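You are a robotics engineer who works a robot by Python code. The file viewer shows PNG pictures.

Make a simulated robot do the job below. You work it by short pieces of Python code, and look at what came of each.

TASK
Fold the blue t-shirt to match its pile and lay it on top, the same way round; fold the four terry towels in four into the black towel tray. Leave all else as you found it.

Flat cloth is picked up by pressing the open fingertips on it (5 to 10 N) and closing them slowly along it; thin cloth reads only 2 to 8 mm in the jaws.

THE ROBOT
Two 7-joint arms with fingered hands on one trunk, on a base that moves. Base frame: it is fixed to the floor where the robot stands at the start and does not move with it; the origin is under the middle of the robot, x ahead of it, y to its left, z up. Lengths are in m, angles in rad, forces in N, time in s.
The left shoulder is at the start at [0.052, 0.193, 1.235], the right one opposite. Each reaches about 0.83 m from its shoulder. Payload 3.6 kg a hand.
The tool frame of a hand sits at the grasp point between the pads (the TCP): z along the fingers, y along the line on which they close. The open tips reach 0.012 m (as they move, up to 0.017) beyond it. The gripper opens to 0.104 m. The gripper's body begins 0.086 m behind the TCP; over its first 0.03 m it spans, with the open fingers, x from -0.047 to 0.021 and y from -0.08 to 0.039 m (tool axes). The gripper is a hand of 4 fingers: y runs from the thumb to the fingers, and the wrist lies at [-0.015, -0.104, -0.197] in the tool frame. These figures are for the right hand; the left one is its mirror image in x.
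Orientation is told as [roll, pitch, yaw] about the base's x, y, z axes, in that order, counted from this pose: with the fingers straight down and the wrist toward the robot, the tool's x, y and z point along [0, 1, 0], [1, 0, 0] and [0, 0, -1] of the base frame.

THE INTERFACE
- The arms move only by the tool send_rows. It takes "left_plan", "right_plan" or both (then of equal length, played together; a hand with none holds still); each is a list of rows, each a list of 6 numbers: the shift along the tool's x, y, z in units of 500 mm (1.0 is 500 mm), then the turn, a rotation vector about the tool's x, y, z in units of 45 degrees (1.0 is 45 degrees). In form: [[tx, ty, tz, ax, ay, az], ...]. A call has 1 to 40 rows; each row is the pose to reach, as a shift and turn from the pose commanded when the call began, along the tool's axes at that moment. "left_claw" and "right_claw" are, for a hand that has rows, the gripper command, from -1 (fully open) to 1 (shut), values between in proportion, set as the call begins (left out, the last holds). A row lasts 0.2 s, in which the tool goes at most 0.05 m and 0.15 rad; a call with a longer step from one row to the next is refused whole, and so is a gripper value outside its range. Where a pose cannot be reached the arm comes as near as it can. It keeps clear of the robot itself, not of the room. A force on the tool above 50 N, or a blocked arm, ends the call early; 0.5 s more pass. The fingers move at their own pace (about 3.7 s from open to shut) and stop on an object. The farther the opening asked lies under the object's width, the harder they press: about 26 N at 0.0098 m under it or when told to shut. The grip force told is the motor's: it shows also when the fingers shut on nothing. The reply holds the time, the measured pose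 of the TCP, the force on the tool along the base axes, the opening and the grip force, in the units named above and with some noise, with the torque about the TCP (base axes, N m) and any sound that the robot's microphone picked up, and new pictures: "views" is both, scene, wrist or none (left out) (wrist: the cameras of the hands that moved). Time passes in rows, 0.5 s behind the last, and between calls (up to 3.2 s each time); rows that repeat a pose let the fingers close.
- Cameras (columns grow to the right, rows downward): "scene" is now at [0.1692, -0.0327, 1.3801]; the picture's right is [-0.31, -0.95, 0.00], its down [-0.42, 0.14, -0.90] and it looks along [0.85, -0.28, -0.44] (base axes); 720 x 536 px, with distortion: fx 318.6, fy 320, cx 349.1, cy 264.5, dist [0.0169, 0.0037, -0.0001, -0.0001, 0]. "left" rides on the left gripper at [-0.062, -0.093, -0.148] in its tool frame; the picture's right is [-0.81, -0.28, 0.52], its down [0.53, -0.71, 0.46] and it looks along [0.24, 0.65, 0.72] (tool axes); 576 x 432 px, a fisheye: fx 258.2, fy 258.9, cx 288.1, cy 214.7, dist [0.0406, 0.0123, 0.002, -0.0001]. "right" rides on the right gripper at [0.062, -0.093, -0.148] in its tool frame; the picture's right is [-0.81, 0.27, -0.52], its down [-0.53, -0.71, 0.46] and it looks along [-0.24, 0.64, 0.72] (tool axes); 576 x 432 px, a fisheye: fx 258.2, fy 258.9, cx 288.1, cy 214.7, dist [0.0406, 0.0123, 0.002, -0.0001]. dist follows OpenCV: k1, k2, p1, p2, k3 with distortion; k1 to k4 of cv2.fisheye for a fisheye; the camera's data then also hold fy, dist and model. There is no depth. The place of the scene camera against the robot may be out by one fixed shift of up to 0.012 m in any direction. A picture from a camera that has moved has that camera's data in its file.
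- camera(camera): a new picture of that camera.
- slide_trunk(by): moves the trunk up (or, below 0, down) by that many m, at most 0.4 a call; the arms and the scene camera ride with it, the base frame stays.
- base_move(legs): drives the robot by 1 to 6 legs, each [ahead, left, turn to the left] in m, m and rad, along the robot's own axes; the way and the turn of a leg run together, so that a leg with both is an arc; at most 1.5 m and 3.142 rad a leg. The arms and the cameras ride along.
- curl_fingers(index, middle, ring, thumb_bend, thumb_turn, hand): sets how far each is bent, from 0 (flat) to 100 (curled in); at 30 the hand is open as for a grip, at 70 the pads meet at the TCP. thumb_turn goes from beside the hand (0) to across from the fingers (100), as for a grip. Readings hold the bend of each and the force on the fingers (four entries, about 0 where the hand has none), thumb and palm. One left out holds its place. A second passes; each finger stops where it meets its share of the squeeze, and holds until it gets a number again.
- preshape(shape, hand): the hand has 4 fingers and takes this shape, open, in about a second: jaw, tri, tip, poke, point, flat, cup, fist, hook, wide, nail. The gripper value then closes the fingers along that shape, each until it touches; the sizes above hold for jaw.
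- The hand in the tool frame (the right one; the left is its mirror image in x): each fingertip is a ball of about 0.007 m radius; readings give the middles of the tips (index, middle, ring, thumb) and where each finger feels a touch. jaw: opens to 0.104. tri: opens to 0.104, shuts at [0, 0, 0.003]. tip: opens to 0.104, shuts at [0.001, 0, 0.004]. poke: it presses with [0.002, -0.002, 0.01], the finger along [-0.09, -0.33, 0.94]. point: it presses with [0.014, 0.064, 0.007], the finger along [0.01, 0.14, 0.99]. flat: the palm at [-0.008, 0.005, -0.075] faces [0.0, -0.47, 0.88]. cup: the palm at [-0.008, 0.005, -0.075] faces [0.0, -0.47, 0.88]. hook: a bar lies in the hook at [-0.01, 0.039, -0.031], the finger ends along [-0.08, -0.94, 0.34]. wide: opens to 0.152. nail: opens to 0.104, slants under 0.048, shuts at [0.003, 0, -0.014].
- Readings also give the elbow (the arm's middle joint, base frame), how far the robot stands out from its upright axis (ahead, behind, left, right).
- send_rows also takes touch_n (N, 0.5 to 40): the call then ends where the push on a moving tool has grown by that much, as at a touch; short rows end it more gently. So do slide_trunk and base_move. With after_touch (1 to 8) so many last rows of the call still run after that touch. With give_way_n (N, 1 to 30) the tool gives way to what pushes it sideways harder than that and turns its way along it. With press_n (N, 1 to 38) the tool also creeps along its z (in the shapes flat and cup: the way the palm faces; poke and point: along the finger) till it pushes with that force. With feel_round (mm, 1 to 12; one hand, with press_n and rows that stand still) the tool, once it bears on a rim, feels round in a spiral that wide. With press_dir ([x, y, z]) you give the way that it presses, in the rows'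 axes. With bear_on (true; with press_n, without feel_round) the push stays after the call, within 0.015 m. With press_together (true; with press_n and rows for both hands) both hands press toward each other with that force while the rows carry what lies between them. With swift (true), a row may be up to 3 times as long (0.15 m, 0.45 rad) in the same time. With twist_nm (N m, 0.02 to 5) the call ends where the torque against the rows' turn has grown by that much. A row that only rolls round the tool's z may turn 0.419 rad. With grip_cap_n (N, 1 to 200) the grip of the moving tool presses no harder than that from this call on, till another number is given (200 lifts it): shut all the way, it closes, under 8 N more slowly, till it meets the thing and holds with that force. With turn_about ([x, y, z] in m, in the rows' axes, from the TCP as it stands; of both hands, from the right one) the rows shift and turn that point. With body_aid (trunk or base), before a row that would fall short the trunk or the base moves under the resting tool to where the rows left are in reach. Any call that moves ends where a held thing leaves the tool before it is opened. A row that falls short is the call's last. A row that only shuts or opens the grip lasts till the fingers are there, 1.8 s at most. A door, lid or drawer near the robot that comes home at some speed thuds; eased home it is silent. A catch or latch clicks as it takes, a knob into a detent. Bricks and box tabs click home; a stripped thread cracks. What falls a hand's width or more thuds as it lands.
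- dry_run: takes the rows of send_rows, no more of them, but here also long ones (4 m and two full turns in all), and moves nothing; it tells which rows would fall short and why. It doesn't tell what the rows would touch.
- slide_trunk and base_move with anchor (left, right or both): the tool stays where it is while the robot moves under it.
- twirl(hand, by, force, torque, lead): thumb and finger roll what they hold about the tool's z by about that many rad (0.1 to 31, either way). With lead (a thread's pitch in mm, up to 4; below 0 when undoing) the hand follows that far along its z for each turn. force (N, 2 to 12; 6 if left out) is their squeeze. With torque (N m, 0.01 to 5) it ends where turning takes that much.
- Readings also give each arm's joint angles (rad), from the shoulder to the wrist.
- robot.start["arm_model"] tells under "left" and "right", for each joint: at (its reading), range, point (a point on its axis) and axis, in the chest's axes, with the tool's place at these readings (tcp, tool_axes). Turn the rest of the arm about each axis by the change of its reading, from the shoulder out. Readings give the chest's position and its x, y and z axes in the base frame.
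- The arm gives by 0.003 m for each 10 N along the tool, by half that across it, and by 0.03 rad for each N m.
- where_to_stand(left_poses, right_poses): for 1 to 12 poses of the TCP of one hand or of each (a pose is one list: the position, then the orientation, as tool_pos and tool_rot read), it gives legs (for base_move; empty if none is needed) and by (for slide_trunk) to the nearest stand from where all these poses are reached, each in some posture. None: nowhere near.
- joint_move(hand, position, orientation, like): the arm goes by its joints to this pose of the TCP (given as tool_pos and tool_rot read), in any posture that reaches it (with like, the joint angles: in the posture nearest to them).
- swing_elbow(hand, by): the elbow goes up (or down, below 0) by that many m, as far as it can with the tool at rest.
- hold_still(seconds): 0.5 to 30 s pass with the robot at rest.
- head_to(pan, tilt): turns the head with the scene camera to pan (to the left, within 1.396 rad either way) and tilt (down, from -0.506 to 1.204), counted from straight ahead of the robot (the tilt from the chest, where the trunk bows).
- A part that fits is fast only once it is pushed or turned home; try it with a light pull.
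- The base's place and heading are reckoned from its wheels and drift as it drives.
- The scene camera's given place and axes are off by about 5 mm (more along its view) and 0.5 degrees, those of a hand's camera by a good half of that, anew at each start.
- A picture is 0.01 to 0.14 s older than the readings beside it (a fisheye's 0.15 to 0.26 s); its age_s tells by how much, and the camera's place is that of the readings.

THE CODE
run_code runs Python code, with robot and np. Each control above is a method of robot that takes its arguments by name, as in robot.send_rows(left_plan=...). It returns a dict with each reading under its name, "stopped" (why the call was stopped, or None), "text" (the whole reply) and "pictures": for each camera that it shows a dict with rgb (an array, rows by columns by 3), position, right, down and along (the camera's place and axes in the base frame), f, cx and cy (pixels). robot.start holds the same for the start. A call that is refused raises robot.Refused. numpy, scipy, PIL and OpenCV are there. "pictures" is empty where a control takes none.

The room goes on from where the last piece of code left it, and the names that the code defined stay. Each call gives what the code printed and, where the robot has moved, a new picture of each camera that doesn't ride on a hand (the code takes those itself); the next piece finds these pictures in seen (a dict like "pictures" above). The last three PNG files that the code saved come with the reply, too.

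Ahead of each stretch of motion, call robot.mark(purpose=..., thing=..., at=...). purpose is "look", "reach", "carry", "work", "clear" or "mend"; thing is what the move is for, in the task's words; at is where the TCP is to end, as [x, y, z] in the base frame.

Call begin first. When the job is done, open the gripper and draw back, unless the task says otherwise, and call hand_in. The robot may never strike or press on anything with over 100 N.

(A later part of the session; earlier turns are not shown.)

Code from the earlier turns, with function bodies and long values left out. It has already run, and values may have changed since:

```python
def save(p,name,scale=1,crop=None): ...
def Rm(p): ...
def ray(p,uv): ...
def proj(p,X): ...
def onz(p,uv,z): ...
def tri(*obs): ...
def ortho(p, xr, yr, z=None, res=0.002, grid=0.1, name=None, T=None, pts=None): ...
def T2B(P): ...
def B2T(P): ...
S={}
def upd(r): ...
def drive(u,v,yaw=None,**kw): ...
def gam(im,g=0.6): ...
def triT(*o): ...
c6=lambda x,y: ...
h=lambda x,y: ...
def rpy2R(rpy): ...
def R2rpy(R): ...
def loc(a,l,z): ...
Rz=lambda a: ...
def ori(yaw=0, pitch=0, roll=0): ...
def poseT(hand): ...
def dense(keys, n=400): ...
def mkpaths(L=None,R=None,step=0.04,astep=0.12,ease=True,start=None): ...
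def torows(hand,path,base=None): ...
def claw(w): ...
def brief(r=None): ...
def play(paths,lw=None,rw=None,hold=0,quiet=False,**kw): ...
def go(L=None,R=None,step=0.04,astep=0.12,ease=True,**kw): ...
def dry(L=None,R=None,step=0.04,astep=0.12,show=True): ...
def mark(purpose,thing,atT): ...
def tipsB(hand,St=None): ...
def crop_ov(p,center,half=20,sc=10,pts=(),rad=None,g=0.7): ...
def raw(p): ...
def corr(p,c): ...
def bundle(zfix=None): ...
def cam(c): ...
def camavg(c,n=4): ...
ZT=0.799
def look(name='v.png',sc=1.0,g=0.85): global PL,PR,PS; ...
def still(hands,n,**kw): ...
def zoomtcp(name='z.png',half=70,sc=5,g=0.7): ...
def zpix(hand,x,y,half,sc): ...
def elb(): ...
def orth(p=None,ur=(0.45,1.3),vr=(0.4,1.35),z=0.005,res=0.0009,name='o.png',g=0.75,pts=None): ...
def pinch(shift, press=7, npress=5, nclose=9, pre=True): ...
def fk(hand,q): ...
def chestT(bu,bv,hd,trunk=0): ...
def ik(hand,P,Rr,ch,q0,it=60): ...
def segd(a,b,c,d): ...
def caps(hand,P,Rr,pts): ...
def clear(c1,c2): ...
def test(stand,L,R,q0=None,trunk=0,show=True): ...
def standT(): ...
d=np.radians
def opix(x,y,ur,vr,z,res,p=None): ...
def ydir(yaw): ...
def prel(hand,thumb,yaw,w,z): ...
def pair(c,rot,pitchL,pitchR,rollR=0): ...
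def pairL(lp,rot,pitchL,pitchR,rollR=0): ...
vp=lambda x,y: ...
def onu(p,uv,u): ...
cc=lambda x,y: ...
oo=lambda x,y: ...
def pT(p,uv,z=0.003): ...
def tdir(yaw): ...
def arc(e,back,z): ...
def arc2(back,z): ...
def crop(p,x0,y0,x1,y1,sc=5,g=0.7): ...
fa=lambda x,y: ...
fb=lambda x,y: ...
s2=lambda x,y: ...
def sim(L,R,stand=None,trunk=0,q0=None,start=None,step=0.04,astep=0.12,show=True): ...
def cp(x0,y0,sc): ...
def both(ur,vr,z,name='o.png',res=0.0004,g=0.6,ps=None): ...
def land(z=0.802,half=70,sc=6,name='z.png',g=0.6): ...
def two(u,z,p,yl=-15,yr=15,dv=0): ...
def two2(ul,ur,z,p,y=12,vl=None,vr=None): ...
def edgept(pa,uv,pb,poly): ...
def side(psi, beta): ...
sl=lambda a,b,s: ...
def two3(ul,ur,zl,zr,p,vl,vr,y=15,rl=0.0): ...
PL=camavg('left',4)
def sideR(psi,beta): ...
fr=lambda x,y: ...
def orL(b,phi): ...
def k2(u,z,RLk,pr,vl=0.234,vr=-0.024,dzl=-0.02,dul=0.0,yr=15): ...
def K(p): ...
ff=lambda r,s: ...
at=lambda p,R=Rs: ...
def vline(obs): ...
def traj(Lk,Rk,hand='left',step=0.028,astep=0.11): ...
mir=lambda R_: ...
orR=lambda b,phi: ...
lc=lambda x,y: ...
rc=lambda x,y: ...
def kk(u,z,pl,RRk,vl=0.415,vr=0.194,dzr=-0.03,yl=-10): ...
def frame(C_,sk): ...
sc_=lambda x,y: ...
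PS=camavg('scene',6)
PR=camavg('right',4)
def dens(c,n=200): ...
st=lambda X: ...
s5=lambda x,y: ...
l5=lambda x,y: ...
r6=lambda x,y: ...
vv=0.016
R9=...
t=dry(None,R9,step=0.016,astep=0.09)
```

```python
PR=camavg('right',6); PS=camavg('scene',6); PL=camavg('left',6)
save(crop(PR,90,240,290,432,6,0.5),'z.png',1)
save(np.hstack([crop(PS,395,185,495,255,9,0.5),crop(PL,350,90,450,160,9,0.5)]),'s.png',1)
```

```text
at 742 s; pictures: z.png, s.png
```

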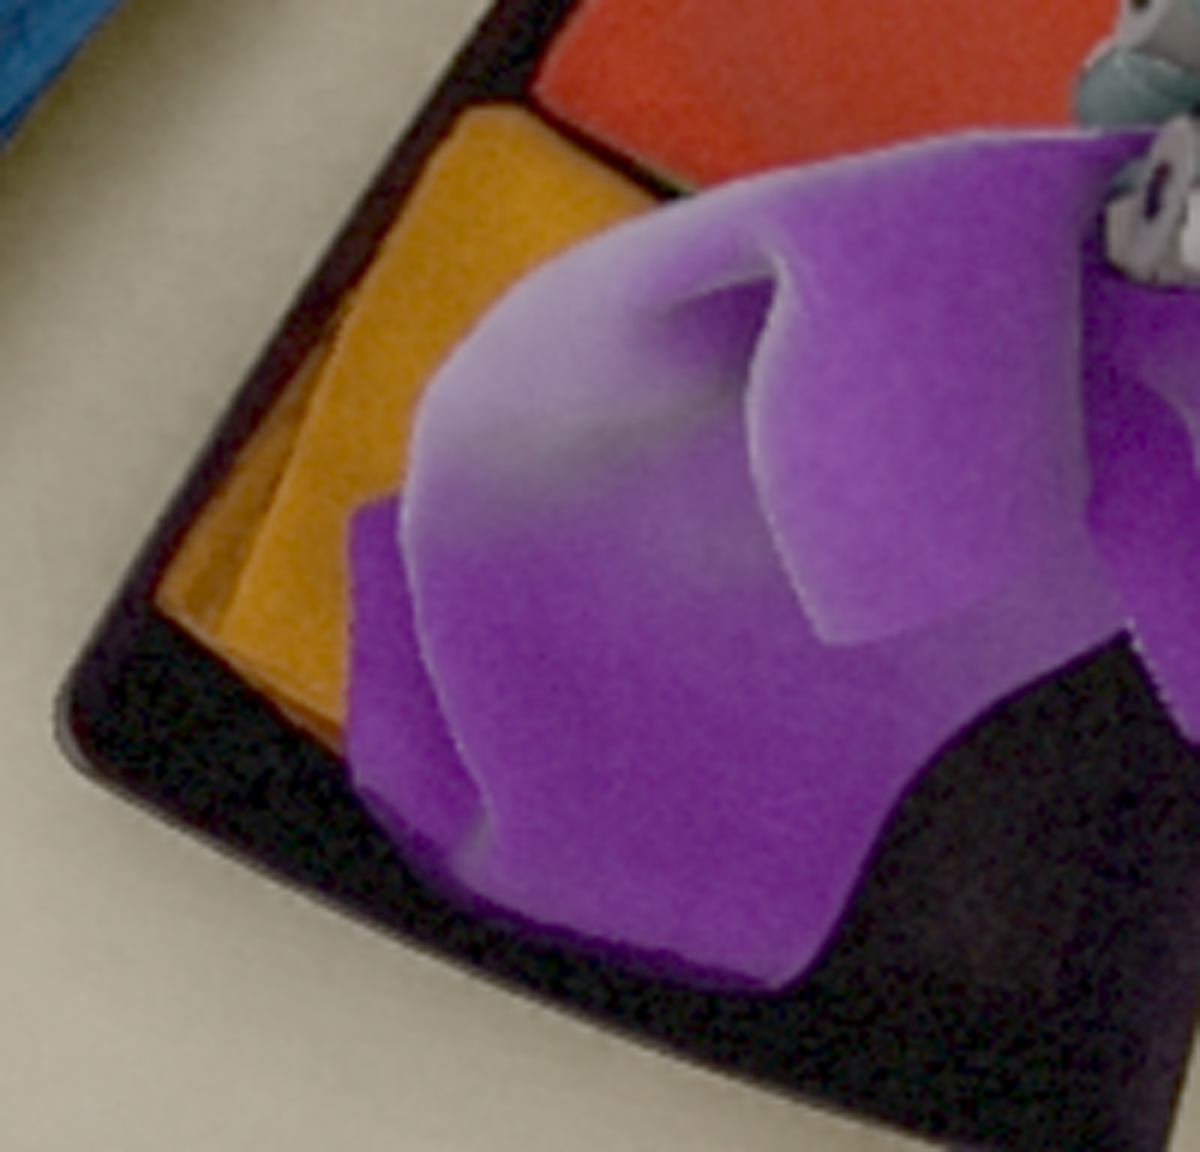

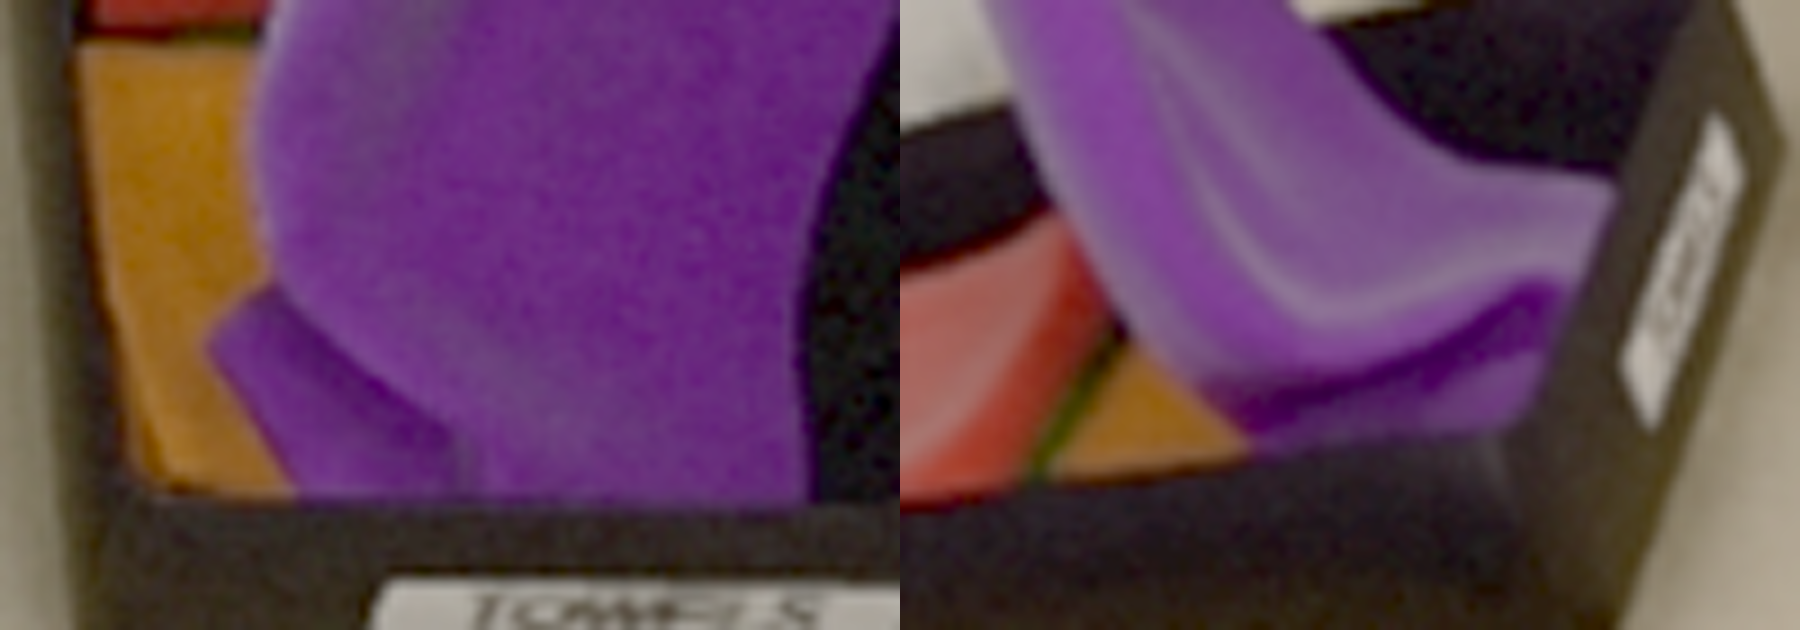

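```python
vv=0.018
R10=[((0.945,vv,1.08),ori(0,-0.18)),((0.91,vv,1.14),ori(0,-0.26)),((0.875,vv,1.163),ori(0,-0.3)),((0.83,vv,1.158),ori(0,-0.3)),((0.815,vv,1.13),ori(0,-0.28)),((0.822,vv,1.10),ori(0,-0.25))]
t=dry(None,R10,step=0.02,astep=0.09)
if 'every row' in t:
    mark('mend','purple terry towel',R10[-1][0])
    r=go(None,R10,step=0.02,astep=0.09)
    look(sc=1.3)
    save(np.hstack([crop(PS,390,140,560,300,5,0.55),crop(PL,330,30,500,190,5,0.55)]),'s.png',1)
```

```text
15 rows: every row is in reach
stopped: None | t 744.9 | []
  left T [0.8045 0.4638 1.0205] rpy [-0.   -0.29 -0.71] F [0.4, 0.0, 0.3] w 0.0403 g 0.1 ff [0.0, 0.0, 0.1, 0.1, 0.0, 0.0]
  right T [0.8223 0.0172 1.0993] rpy [-0.   -0.25  0.  ] F [0.4, 0.2, -0.4] w 0.0 g 25.9 ff [0.0, 0.0, 0.0, 0.0, 0.0, 0.0]
at 748 s; pictures: scene, v.png, s.png
```

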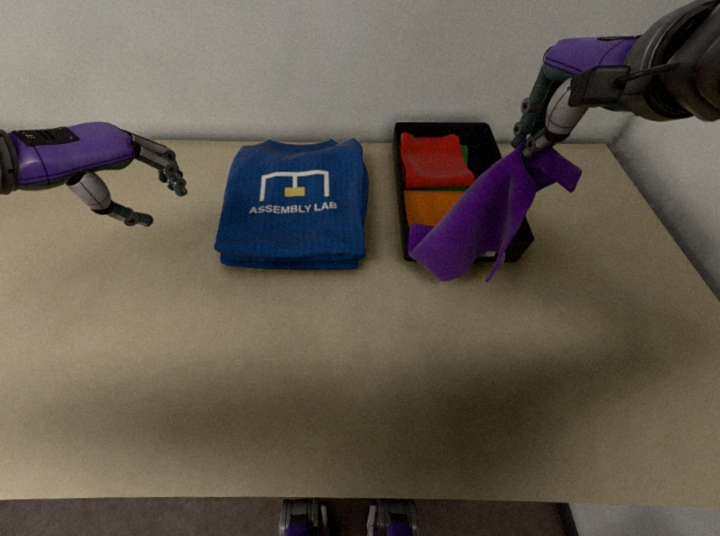

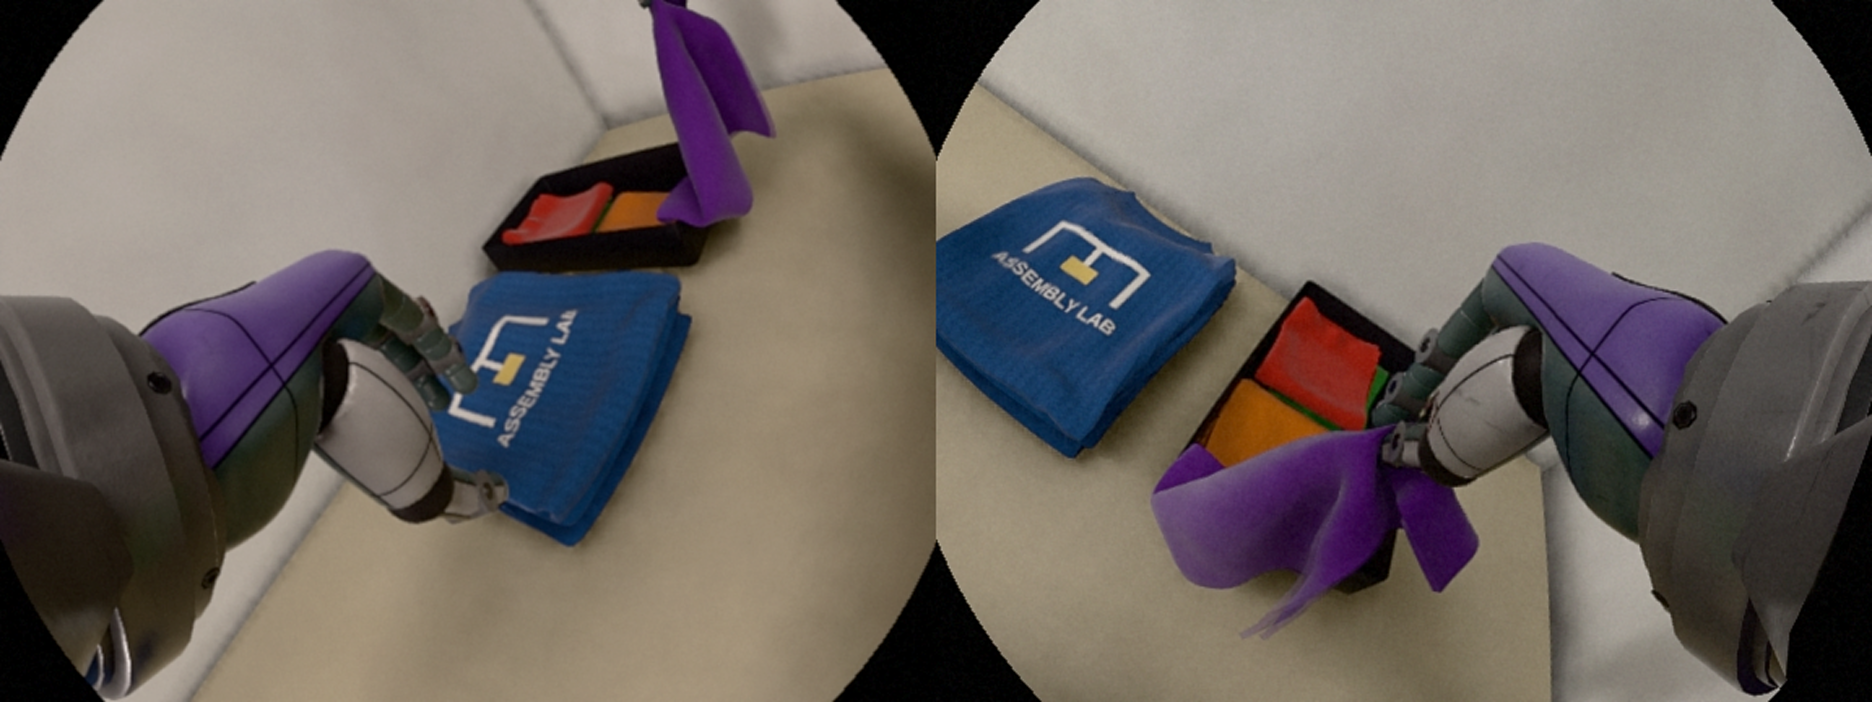

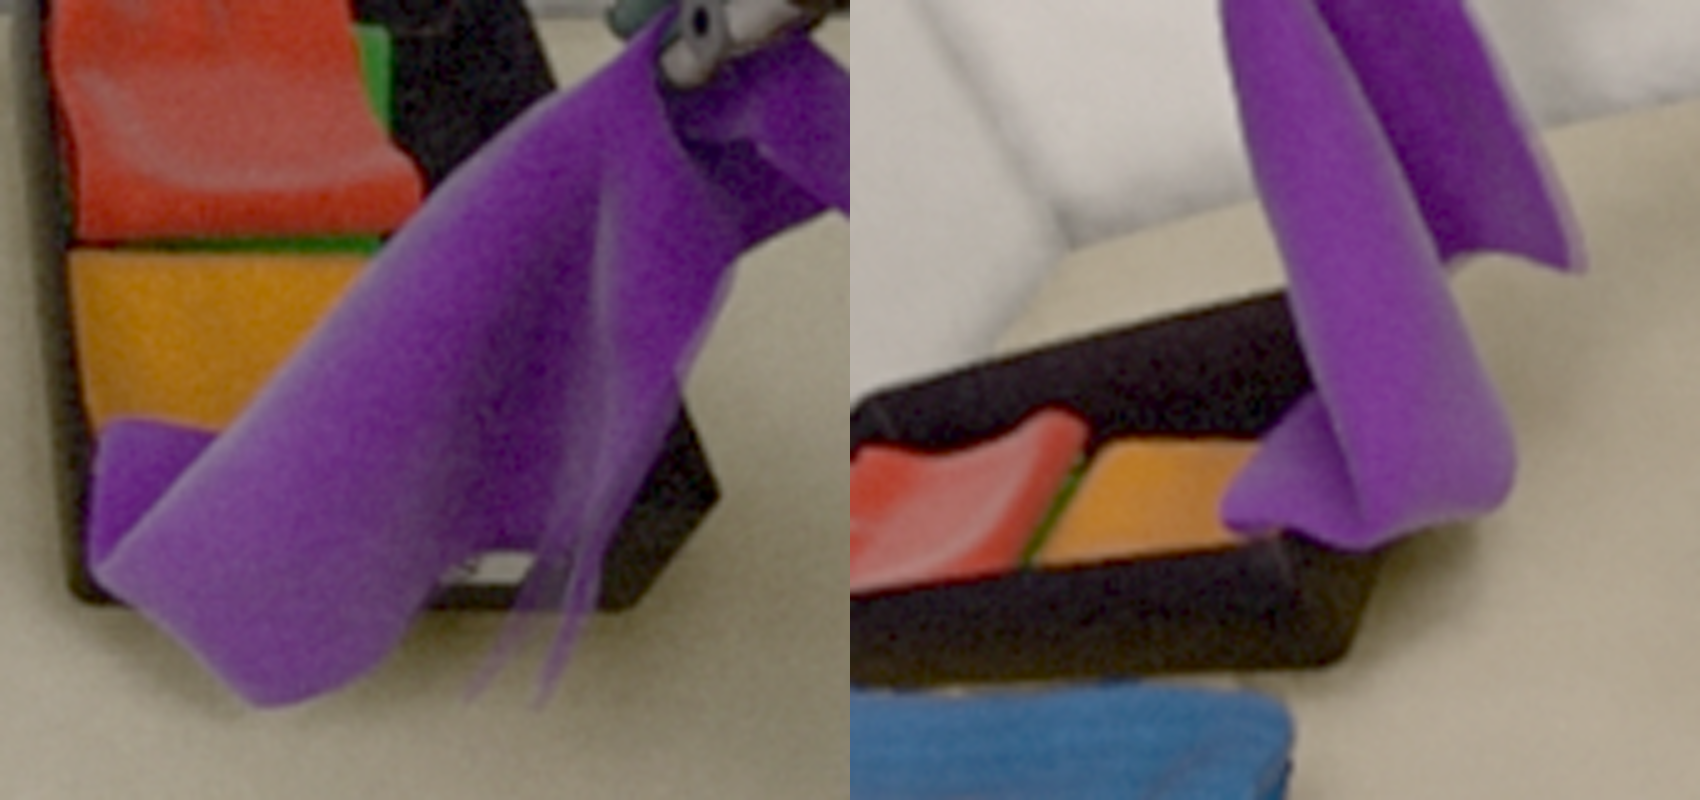

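```python
robot.camera(camera='scene')
look(sc=1.3)
save(crop(PS,380,110,620,310,5,0.55),'s.png',1)
brief()
for z in (1.2,1.24):
  for u,v in ((0.84,0.05),(0.86,0.1)):
    for yw,pt,rl in [(0,-0.3,0),(0,-0.7,0),(-30,-0.7,0),(-45,-0.7,0),(-45,-1.0,0)]:
        t=dry(None,[((u,v,z),ori(d(yw),pt,rl))],show=False); tr=traj(None,[((u,v,z),ori(d(yw),pt,rl))],'right')
        print(u,v,z,yw,pt,rl,t[:60].replace('\n',' '),np.round(tr[-1],2))
```

```text
left T [0.8045 0.4638 1.0205] rpy [-0.   -0.29 -0.71] F [0.4, 0.0, 0.3] w 0.0403 g 0.1 ff [0.0, 0.0, 0.1, 0.1, 0.0, 0.0]
  right T [0.8223 0.0172 1.0993] rpy [-0.   -0.25  0.  ] F [0.4, 0.2, -0.4] w 0.0 g 25.9 ff [0.0, 0.0, 0.0, 0.0, 0.0, 0.0]
0.84 0.05 1.2 0 -0.3 0 every row is in reach [ 1.54  0.76 -0.57  2.34  0.81 -1.94  0.95  0.65 -0.18  1.16  0.  ]
0.84 0.05 1.2 0 -0.7 0 right hand would fall short: row 3, 4, 5 (row 3: joint 4 at  [ 1.06  0.18 -0.13  2.49  0.07 -1.85  0.23  0.64 -0.03  1.02  0.03]
0.84 0.05 1.2 -30 -0.7 0 every row is in reach [ 2.61  0.6  -2.03  2.43  0.82 -1.99  2.16  0.64 -0.13  1.39  0.  ]
0.84 0.05 1.2 -45 -0.7 0 every row is in reach [ 2.73  0.34 -2.17  2.25  1.16 -1.99  2.41  0.64 -0.06  1.44  0.  ]
0.84 0.05 1.2 -45 -1.0 0 right hand would fall short: row 3, 4 (row 3: joint 4 at its [ 2.81  0.02 -2.44  2.27  1.18 -1.99  2.71  0.64  0.04  1.46  0.  ]
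0.86 0.1 1.2 0 -0.3 0 every row is in reach [ 1.6   0.59 -0.69  2.24  0.69 -1.99  0.98  0.68 -0.13  1.17  0.  ]
0.86 0.1 1.2 0 -0.7 0 every row is in reach [ 1.33  0.62 -0.69  2.49  0.18 -1.8   0.92  0.65 -0.14  1.1   0.  ]
0.86 0.1 1.2 -30 -0.7 0 every row is in reach [ 2.57  0.42 -1.99  2.27  0.88 -1.99  2.2   0.67 -0.08  1.4   0.  ]
0.86 0.1 1.2 -45 -0.7 0 every row is in reach [ 2.68  0.19 -2.12  2.07  1.2  -1.99  2.39  0.66 -0.01  1.43  0.  ]
0.86 0.1 1.2 -45 -1.0 0 every row is in reach [ 2.76 -0.09 -2.37  2.09  1.22 -1.99  2.63  0.65  0.07  1.45  0.  ]
0.84 0.05 1.24 0 -0.3 0 every row is in reach [ 1.68  0.74 -0.59  2.26  0.9  -1.99  0.95  0.66 -0.17  1.2   0.  ]
0.84 0.05 1.24 0 -0.7 0 right hand would fall short: row 4, 5 (row 4: joint 4 at its [ 1.24  0.32 -0.19  2.49  0.21 -1.96  0.4   0.66 -0.07  1.06  0.01]
0.84 0.05 1.24 -30 -0.7 0 every row is in reach [ 2.65  0.64 -1.92  2.39  0.88 -1.99  2.04  0.63 -0.14  1.4   0.  ]
0.84 0.05 1.24 -45 -0.7 0 every row is in reach [ 2.81  0.38 -2.11  2.21  1.19 -1.99  2.29  0.63 -0.07  1.45  0.  ]
0.84 0.05 1.24 -45 -1.0 0 every row is in reach [ 2.9   0.1  -2.37  2.27  1.17 -1.99  2.57  0.62  0.02  1.48  0.  ]
0.86 0.1 1.24 0 -0.3 0 every row is in reach [ 1.77  0.6  -0.74  2.17  0.82 -1.99  1.02  0.69 -0.13  1.21  0.  ]
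0.86 0.1 1.24 0 -0.7 0 every row is in reach [ 1.53  0.65 -0.73  2.46  0.34 -1.85  0.99  0.67 -0.15  1.15  0.  ]
0.86 0.1 1.24 -30 -0.7 0 every row is in reach [ 2.61  0.45 -1.9   2.24  0.92 -1.99  2.08  0.66 -0.09  1.41  0.  ]
0.86 0.1 1.24 -45 -0.7 0 every row is in reach [ 2.75  0.23 -2.07  2.04  1.22 -1.99  2.28  0.64 -0.02  1.45  0.  ]
0.86 0.1 1.24 -45 -1.0 0 every row is in reach [ 2.84 -0.02 -2.32  2.09  1.21 -1.99  2.51  0.63  0.05  1.47  0.  ]
at 748 s; pictures: scene, v.png, s.png
```

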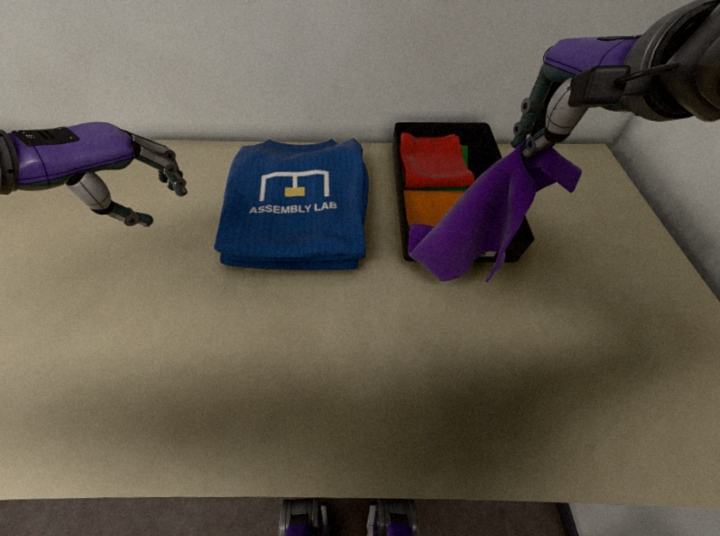

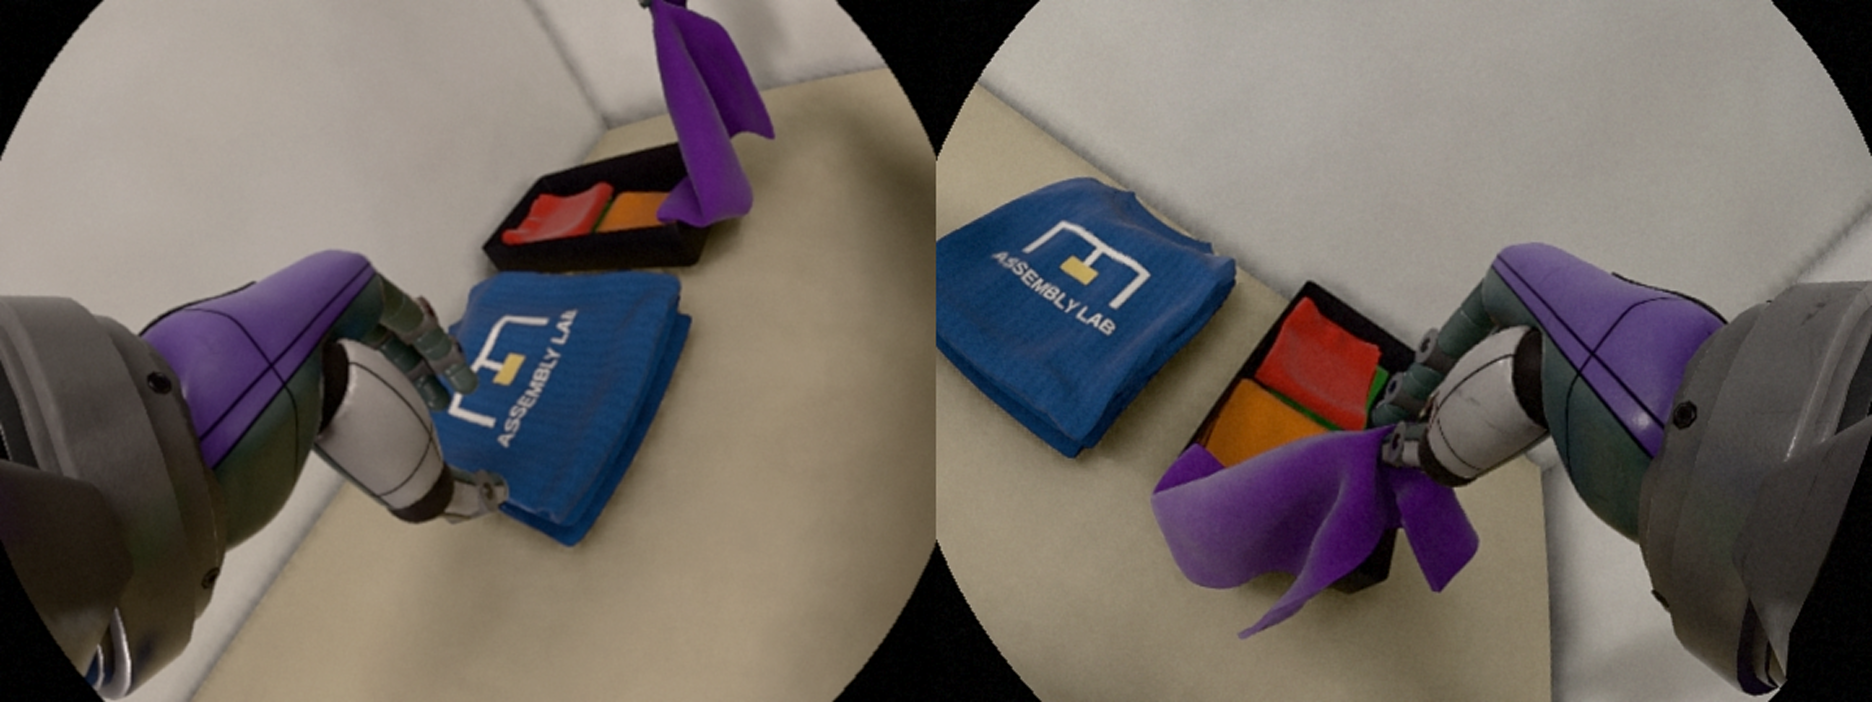

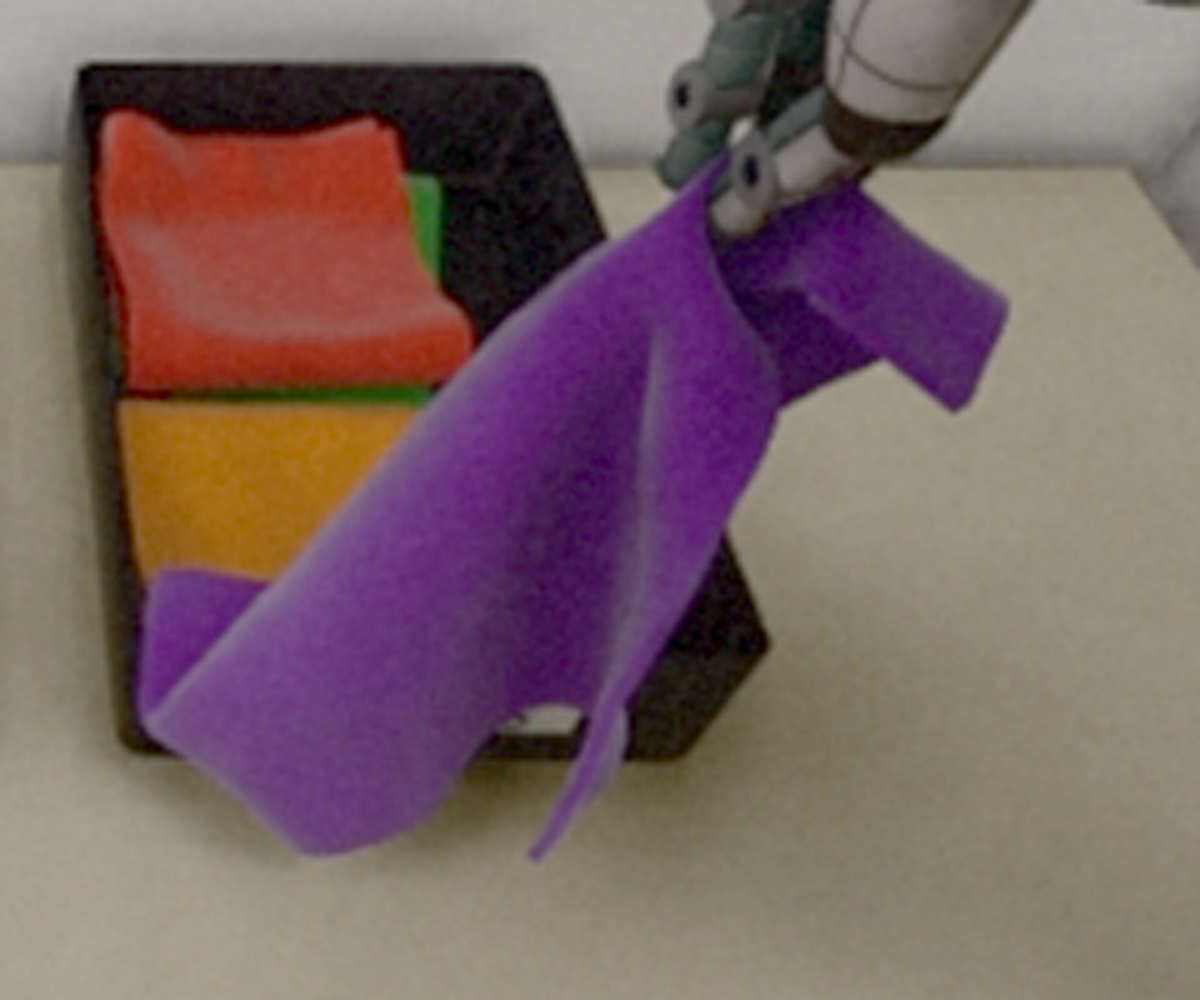

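```python
s5=lambda x,y:(380+x/5,110+y/5)
Cc,e=triT((PS,s5(535,858)),(PL,lc(773,138)),(PR,rc(1240,636))); print('C',Cc,e)
print('B',triT((PS,s5(955,410)),(PR,rc(1438,591))))
Pr,Rr_=poseT('right'); off=Cc-Pr; print(off,np.linalg.norm(off))
q0={'left':[0.77,0.37,-1.05,2.0,2.35,1.09,-0.4],'right':S['right_joint angles']}
for ah,vr_,z,yw,pt in [(0.55,-0.10,1.22,-10,-0.4),(0.58,-0.08,1.22,-15,-0.5),(0.60,-0.05,1.22,-20,-0.6),(0.60,-0.10,1.22,-25,-0.6),(0.62,-0.10,1.20,-30,-0.6)]:
    for psi in (50,65):
        ub=0.12; R_=ori(d(yw),pt); P_=np.array([ub+ah,0.219+vr_,z]); C_=P_+Rz(d(yw))@off
        Rl=side(d(psi),d(10)); G_=C_+Rl@[-0.02,0,0.025]
        print(ah,vr_,yw,psi,end=' '); o=test((ub,0.219,0),(G_,Rl),(P_,R_),q0)
```

```text
C [0.7558 0.0063 0.9029] [[-0.5, -0.9], [0.7, 0.2], [0.6, 0.1]]
B (array([ 0.7716, -0.0323,  1.0689]), [[0.0, 0.1], [-0.0, -0.2]])
[-0.0665 -0.011  -0.1964] 0.207665153897885
0.55 -0.1 -10 50 [0.12 0.22 0.  ] err 0.000 0.000 clear 0.091 qL [ 0.8  0.1 -1.1  1.9  2.3  1.4 -0.6] qR [ 1.7  0.5 -0.8  2.1  0.5 -2.   1.1] elb z 0.96 1.19
0.55 -0.1 -10 65 [0.12 0.22 0.  ] err 0.000 0.000 clear 0.068 qL [ 0.8 -0.1 -1.1  1.8  2.1  1.6 -0.6] qR [ 1.7  0.5 -0.8  2.1  0.5 -2.   1.1] elb z 0.96 1.19
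0.58 -0.08 -15 50 [0.12 0.22 0.  ] err 0.000 0.000 clear 0.075 qL [ 0.9  0.1 -1.1  1.9  2.4  1.3 -0.6] qR [ 1.7  0.4 -0.9  2.   0.2 -2.   1.1] elb z 0.97 1.18
0.58 -0.08 -15 65 [0.12 0.22 0.  ] err 0.000 0.000 clear 0.054 qL [ 0.8 -0.  -1.1  1.8  2.2  1.5 -0.5] qR [ 1.7  0.4 -0.9  2.   0.2 -2.   1.1] elb z 0.96 1.18
0.6 -0.05 -20 50 [0.12 0.22 0.  ] err 0.000 0.000 clear 0.064 qL [ 0.9  0.2 -1.   1.9  2.5  1.2 -0.6] qR [ 1.7  0.2 -1.   1.8  0.1 -2.   1.1] elb z 0.97 1.18
0.6 -0.05 -20 65 [0.12 0.22 0.  ] err 0.000 0.000 clear 0.047 qL [ 0.9  0.1 -1.   1.8  2.3  1.5 -0.5] qR [ 1.7  0.2 -1.   1.8  0.1 -2.   1.1] elb z 0.97 1.18
0.6 -0.1 -25 50 [0.12 0.22 0.  ] err 0.000 0.000 clear 0.068 qL [ 0.9  0.1 -1.1  1.8  2.4  1.3 -0.6] qR [ 1.8  0.4 -1.1  1.9  0.2 -2.   1.2] elb z 0.97 1.20
0.6 -0.1 -25 65 [0.12 0.22 0.  ] err 0.000 0.000 clear 0.054 qL [ 0.9 -0.1 -1.1  1.7  2.2  1.5 -0.5] qR [ 1.8  0.4 -1.1  1.9  0.2 -2.   1.2] elb z 0.97 1.20
0.62 -0.1 -30 50 [0.12 0.22 0.  ] err 0.000 0.000 clear 0.069 qL [ 0.9  0.1 -1.1  1.7  2.4  1.2 -0.5] qR [ 1.8  0.3 -1.1  1.8  0.1 -2.   1.3] elb z 0.97 1.19
0.62 -0.1 -30 65 [0.12 0.22 0.  ] err 0.000 0.000 clear 0.057 qL [ 0.9 -0.1 -1.   1.6  2.2  1.4 -0.5] qR [ 1.8  0.3 -1.1  1.8  0.1 -2.   1.3] elb z 0.97 1.19
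at 748 s; pictures: none, as the robot has not moved
```

```python
R11=[((0.826,0.025,1.15),ori(d(-2),-0.28)),((0.845,0.05,1.215),ori(d(-8),-0.35))]
t=dry(None,R11,step=0.025,astep=0.09)
if 'every row' in t:
    mark('mend','purple terry towel',(0.605,0.05,1.215))
    r=go(None,R11,step=0.025,astep=0.09)
    if S['right_gripper_force']>15 and r['stopped'] is None:
        drive(0.12,0.219); brief(); elb()
    look(sc=1.3)
```

```text
6 rows: every row is in reach
stopped: None | t 749.3 | []
  left T [0.8045 0.4636 1.0206] rpy [-0.   -0.29 -0.71] F [0.6, -0.1, 0.1] w 0.0403 g 0.0 ff [0.1, 0.1, 0.0, 0.0, 0.0, 0.0]
  right T [0.845  0.0498 1.2163] rpy [ 0.   -0.35 -0.14] F [0.4, -0.2, -0.6] w 0.0 g 25.9 ff [0.0, 0.1, 0.0, 0.1, 0.1, 0.0]
leg [-0.241  0.002 -0.005] stopped None now T [0.1278 0.2247] 0.264
  left T [0.571  0.4651 1.0203] rpy [-0.   -0.29 -0.71] F [0.5, -0.2, 0.1] w 0.0403 g 0.0 ff [0.0, 0.0, 0.0, 0.1, 0.1, 0.1]
  right T [0.6094 0.0511 1.2156] rpy [ 0.   -0.35 -0.14] F [0.4, 0.2, -0.7] w 0.0 g 26.0 ff [0.0, 0.1, 0.0, 0.0, 0.0, 0.0]
  elbows T [0.2169 0.7264 1.226 ] [ 0.4108 -0.1794  1.204 ]
at 755 s; pictures: scene, v.png
```

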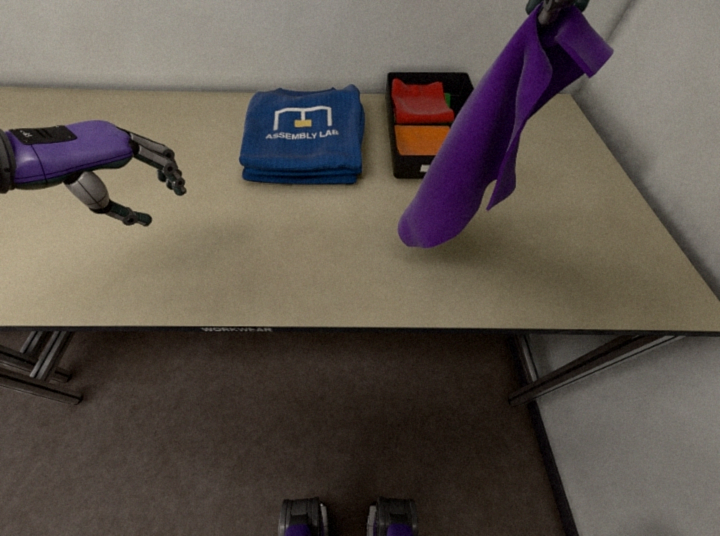

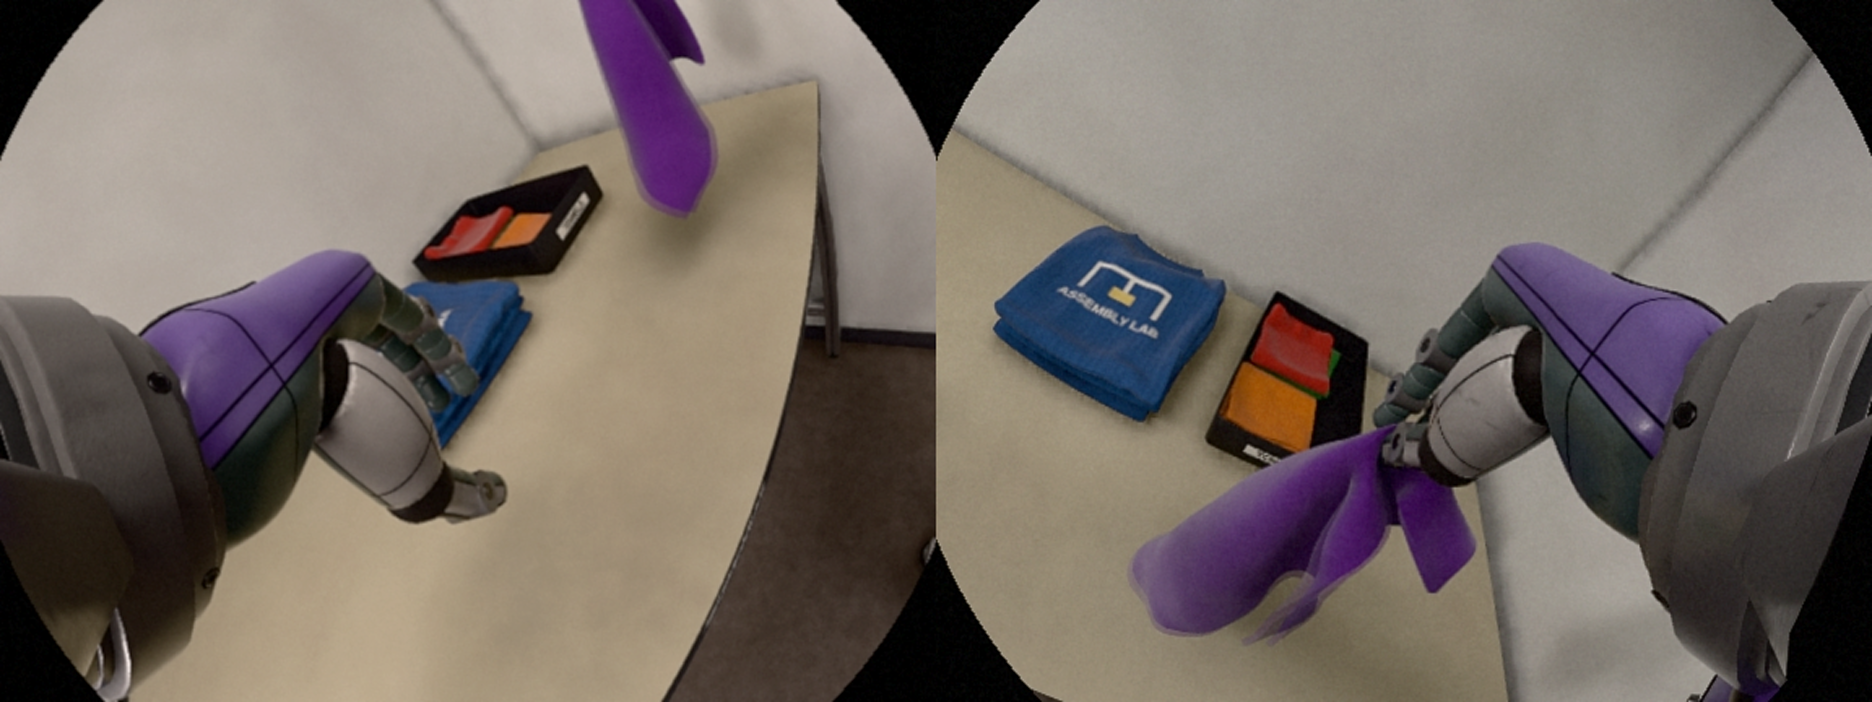

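```python
for i in range(3): robot.camera(camera='scene')
look(sc=1.3)
save(np.hstack([crop(PS,440,100,560,240,7,0.5),crop(PR,160,280,300,420,7,0.5)]),'s.png',1)
save(crop(PL,350,0,470,140,7,0.5),'z.png',1)
```

```text
at 757 s; pictures: v.png, s.png, z.png
```

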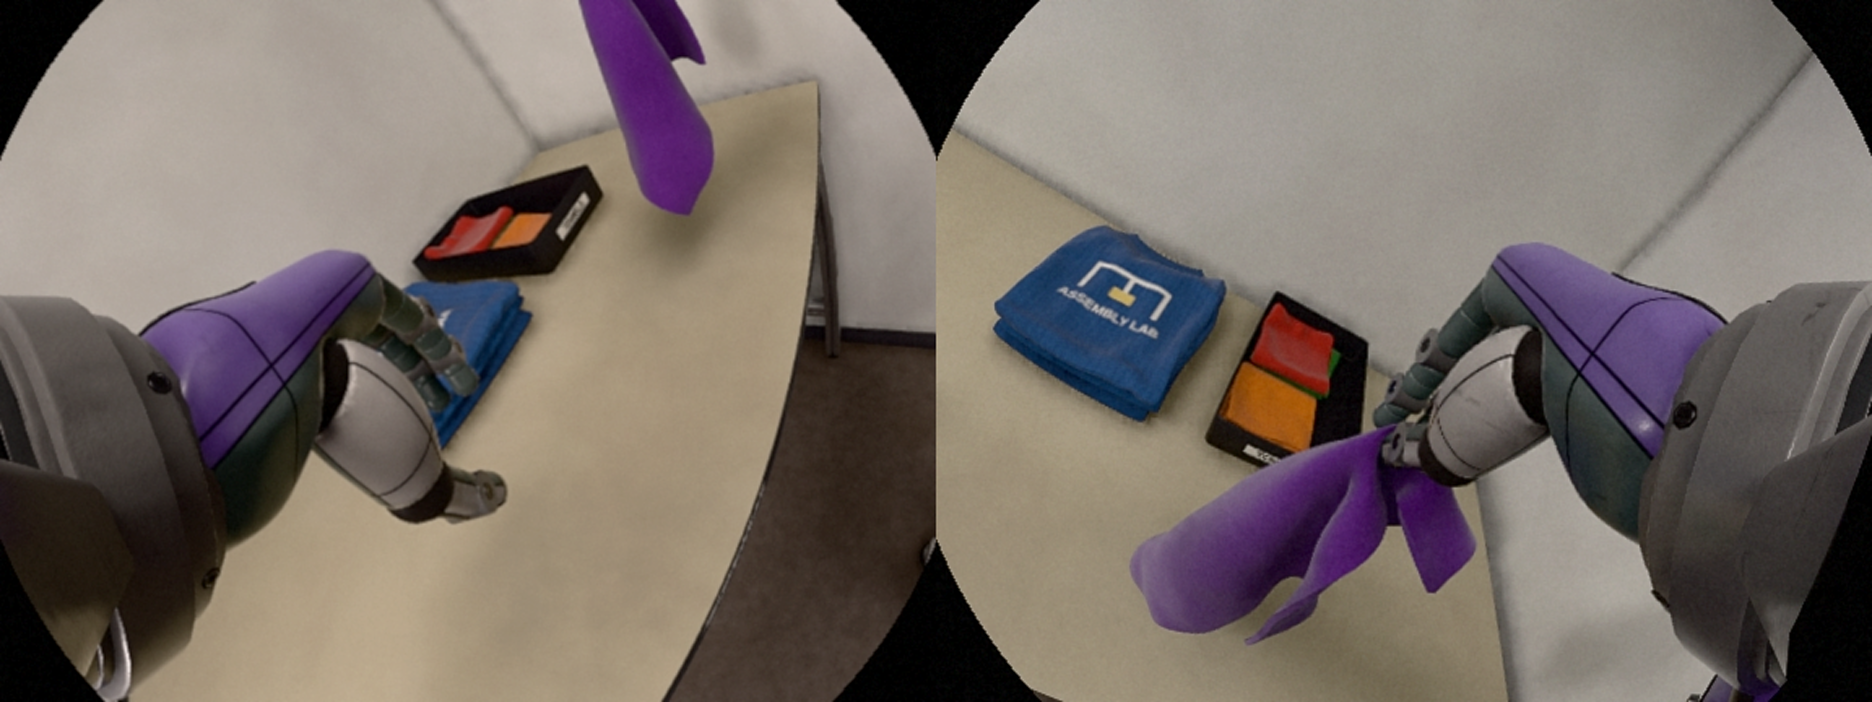

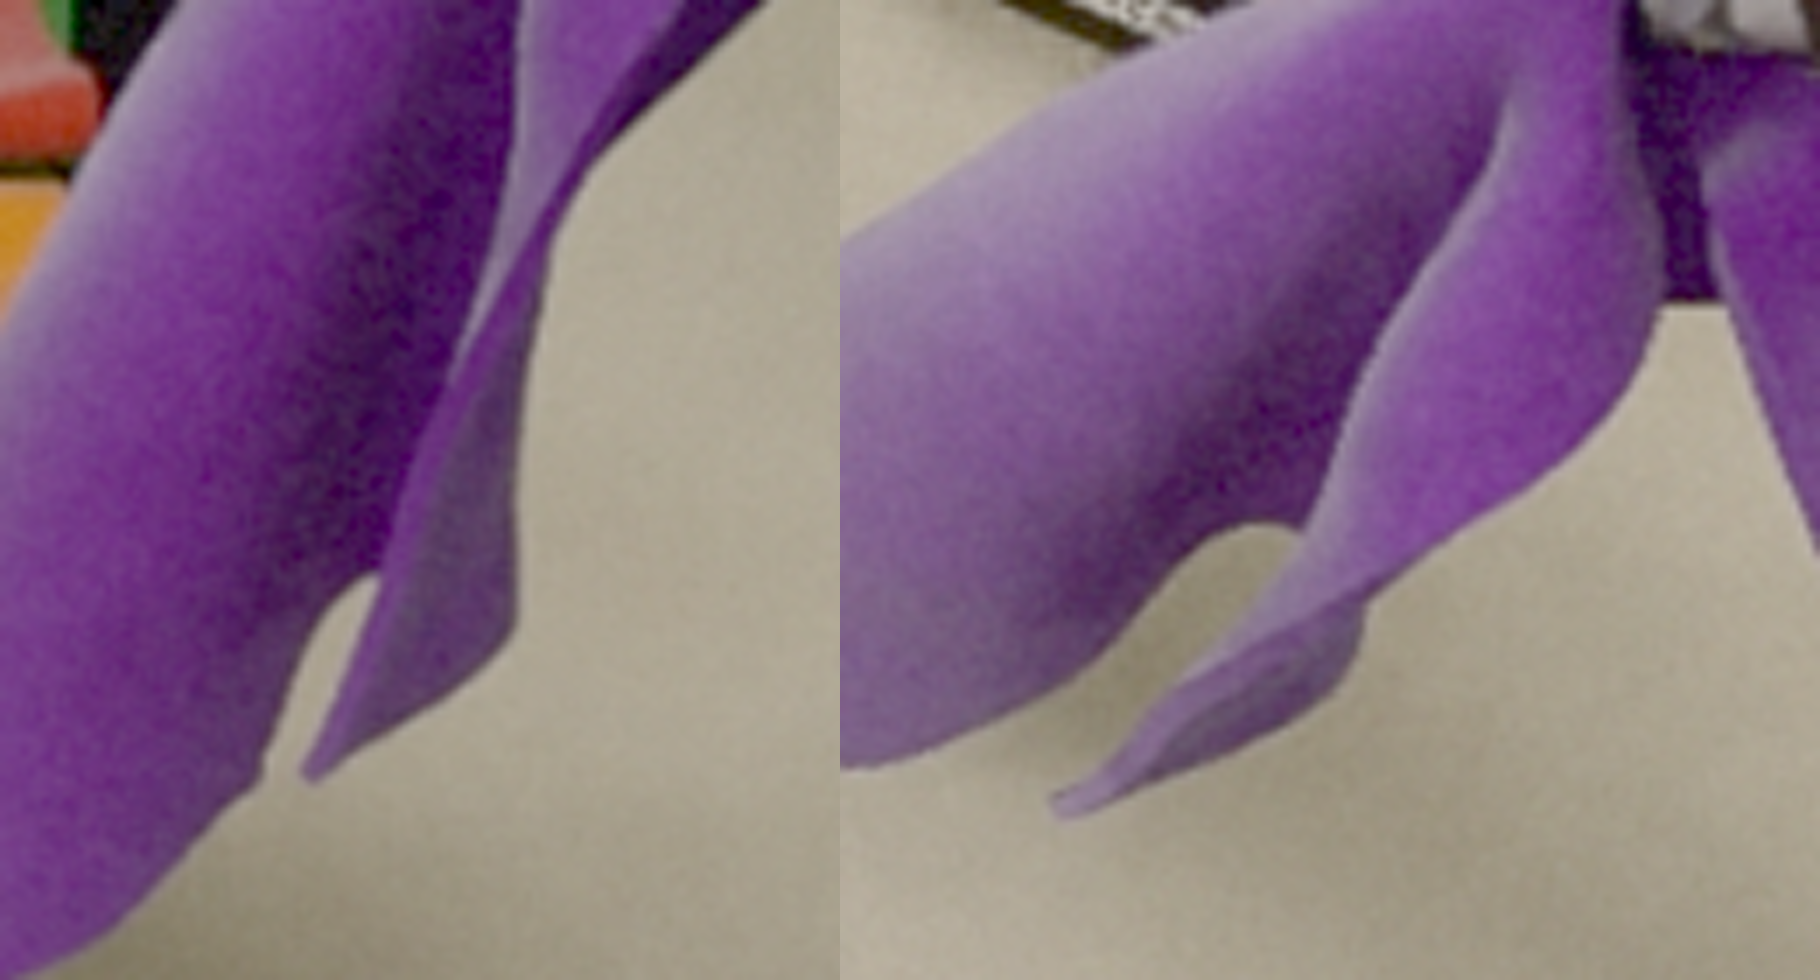

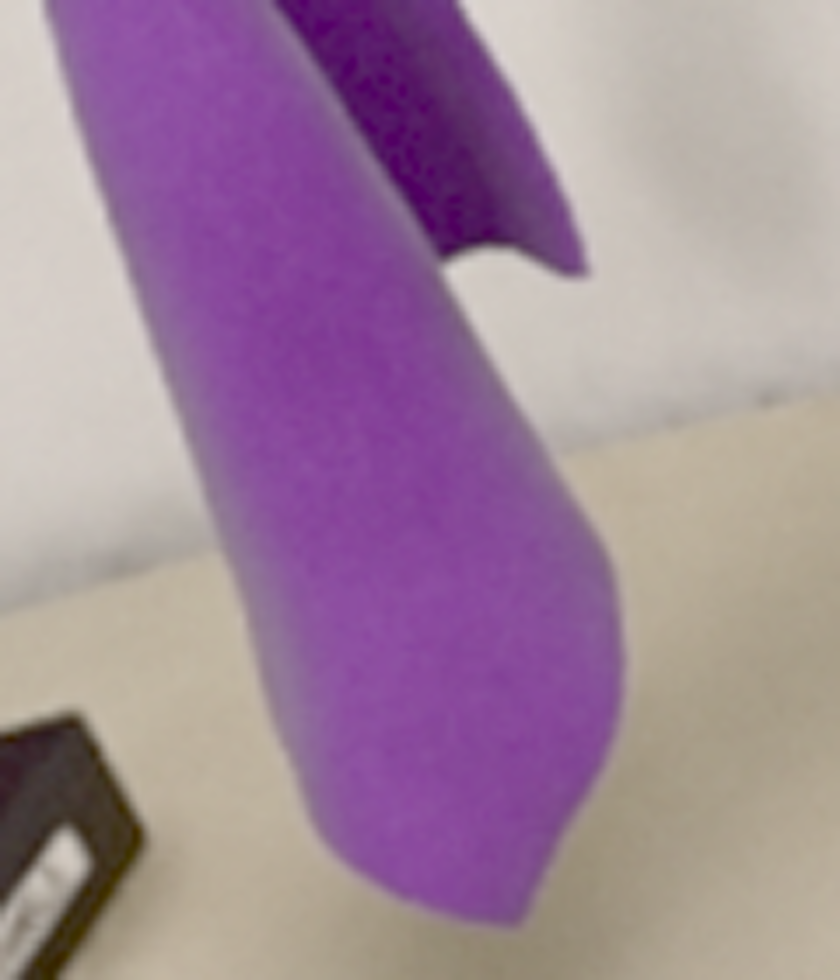

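```python
s7=lambda x,y:(440+x/7,100+y/7); r7=lambda x,y:(160+(x-840)/7,280+y/7); l7=lambda x,y:(350+x/7,y/7)
Cc,e=triT((PS,s7(310,777)),(PR,r7(1060,808)),(PL,l7(586,273))); print('C',Cc,e)
def curve3(pa,ca,pb,cb):
    A_=dens(np.array(cb,float),120); out=[]
    for q in ca:
        res=[(np.abs(triT((pa,q),(pb,p))[1]).sum(),j) for j,p in enumerate(A_)]
        e,j=min(res); out.append(triT((pa,q),(pb,A_[j]))[0]); print(np.round(out[-1],3),round(e,1),j)
    return np.array(out)
print('BC edge'); E1=curve3(PL,[l7(*p) for p in [(572,220),(548,160),(515,85),(465,5)]],PS,[s7(*p) for p in [(310,777),(350,680),(400,530),(450,400),(510,290),(560,200),(620,100)]])
print('CD edge'); E2=curve3(PL,[l7(*p) for p in [(555,270),(520,250),(490,243),(445,262)]],PS,[s7(*p) for p in [(310,777),(400,728),(470,680),(512,640),(516,590),(450,560),(375,575)]])
print('cone near',triT((PS,s7(258,780)),(PL,l7(607,560))), 'D',triT((PS,(409,246)),(PL,l7(520,925))))
```

```text
C [0.5572 0.0434 1.0158] [[-0.3, -0.4], [0.3, -0.1], [0.4, 0.1]]
BC edge
[0.556 0.044 1.03 ] 0.2 9
[0.555 0.046 1.045] 0.0 19
[0.554 0.049 1.064] 0.4 32
[0.556 0.05  1.085] 0.2 51
CD edge
[0.571 0.022 1.013] 0.1 27
[0.583 0.005 1.017] 0.0 54
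[ 0.592 -0.003  1.019] 0.2 69
[ 0.606 -0.005  1.018] 0.1 85
cone near (array([0.5986, 0.0221, 0.9462]), [[-1.4, 10.9], [-7.8, -4.4]]) D (array([0.6091, 0.1131, 0.8779]), [[0.1, -1.8], [1.5, 0.8]])
at 757 s; pictures: none, as the robot has not moved
```

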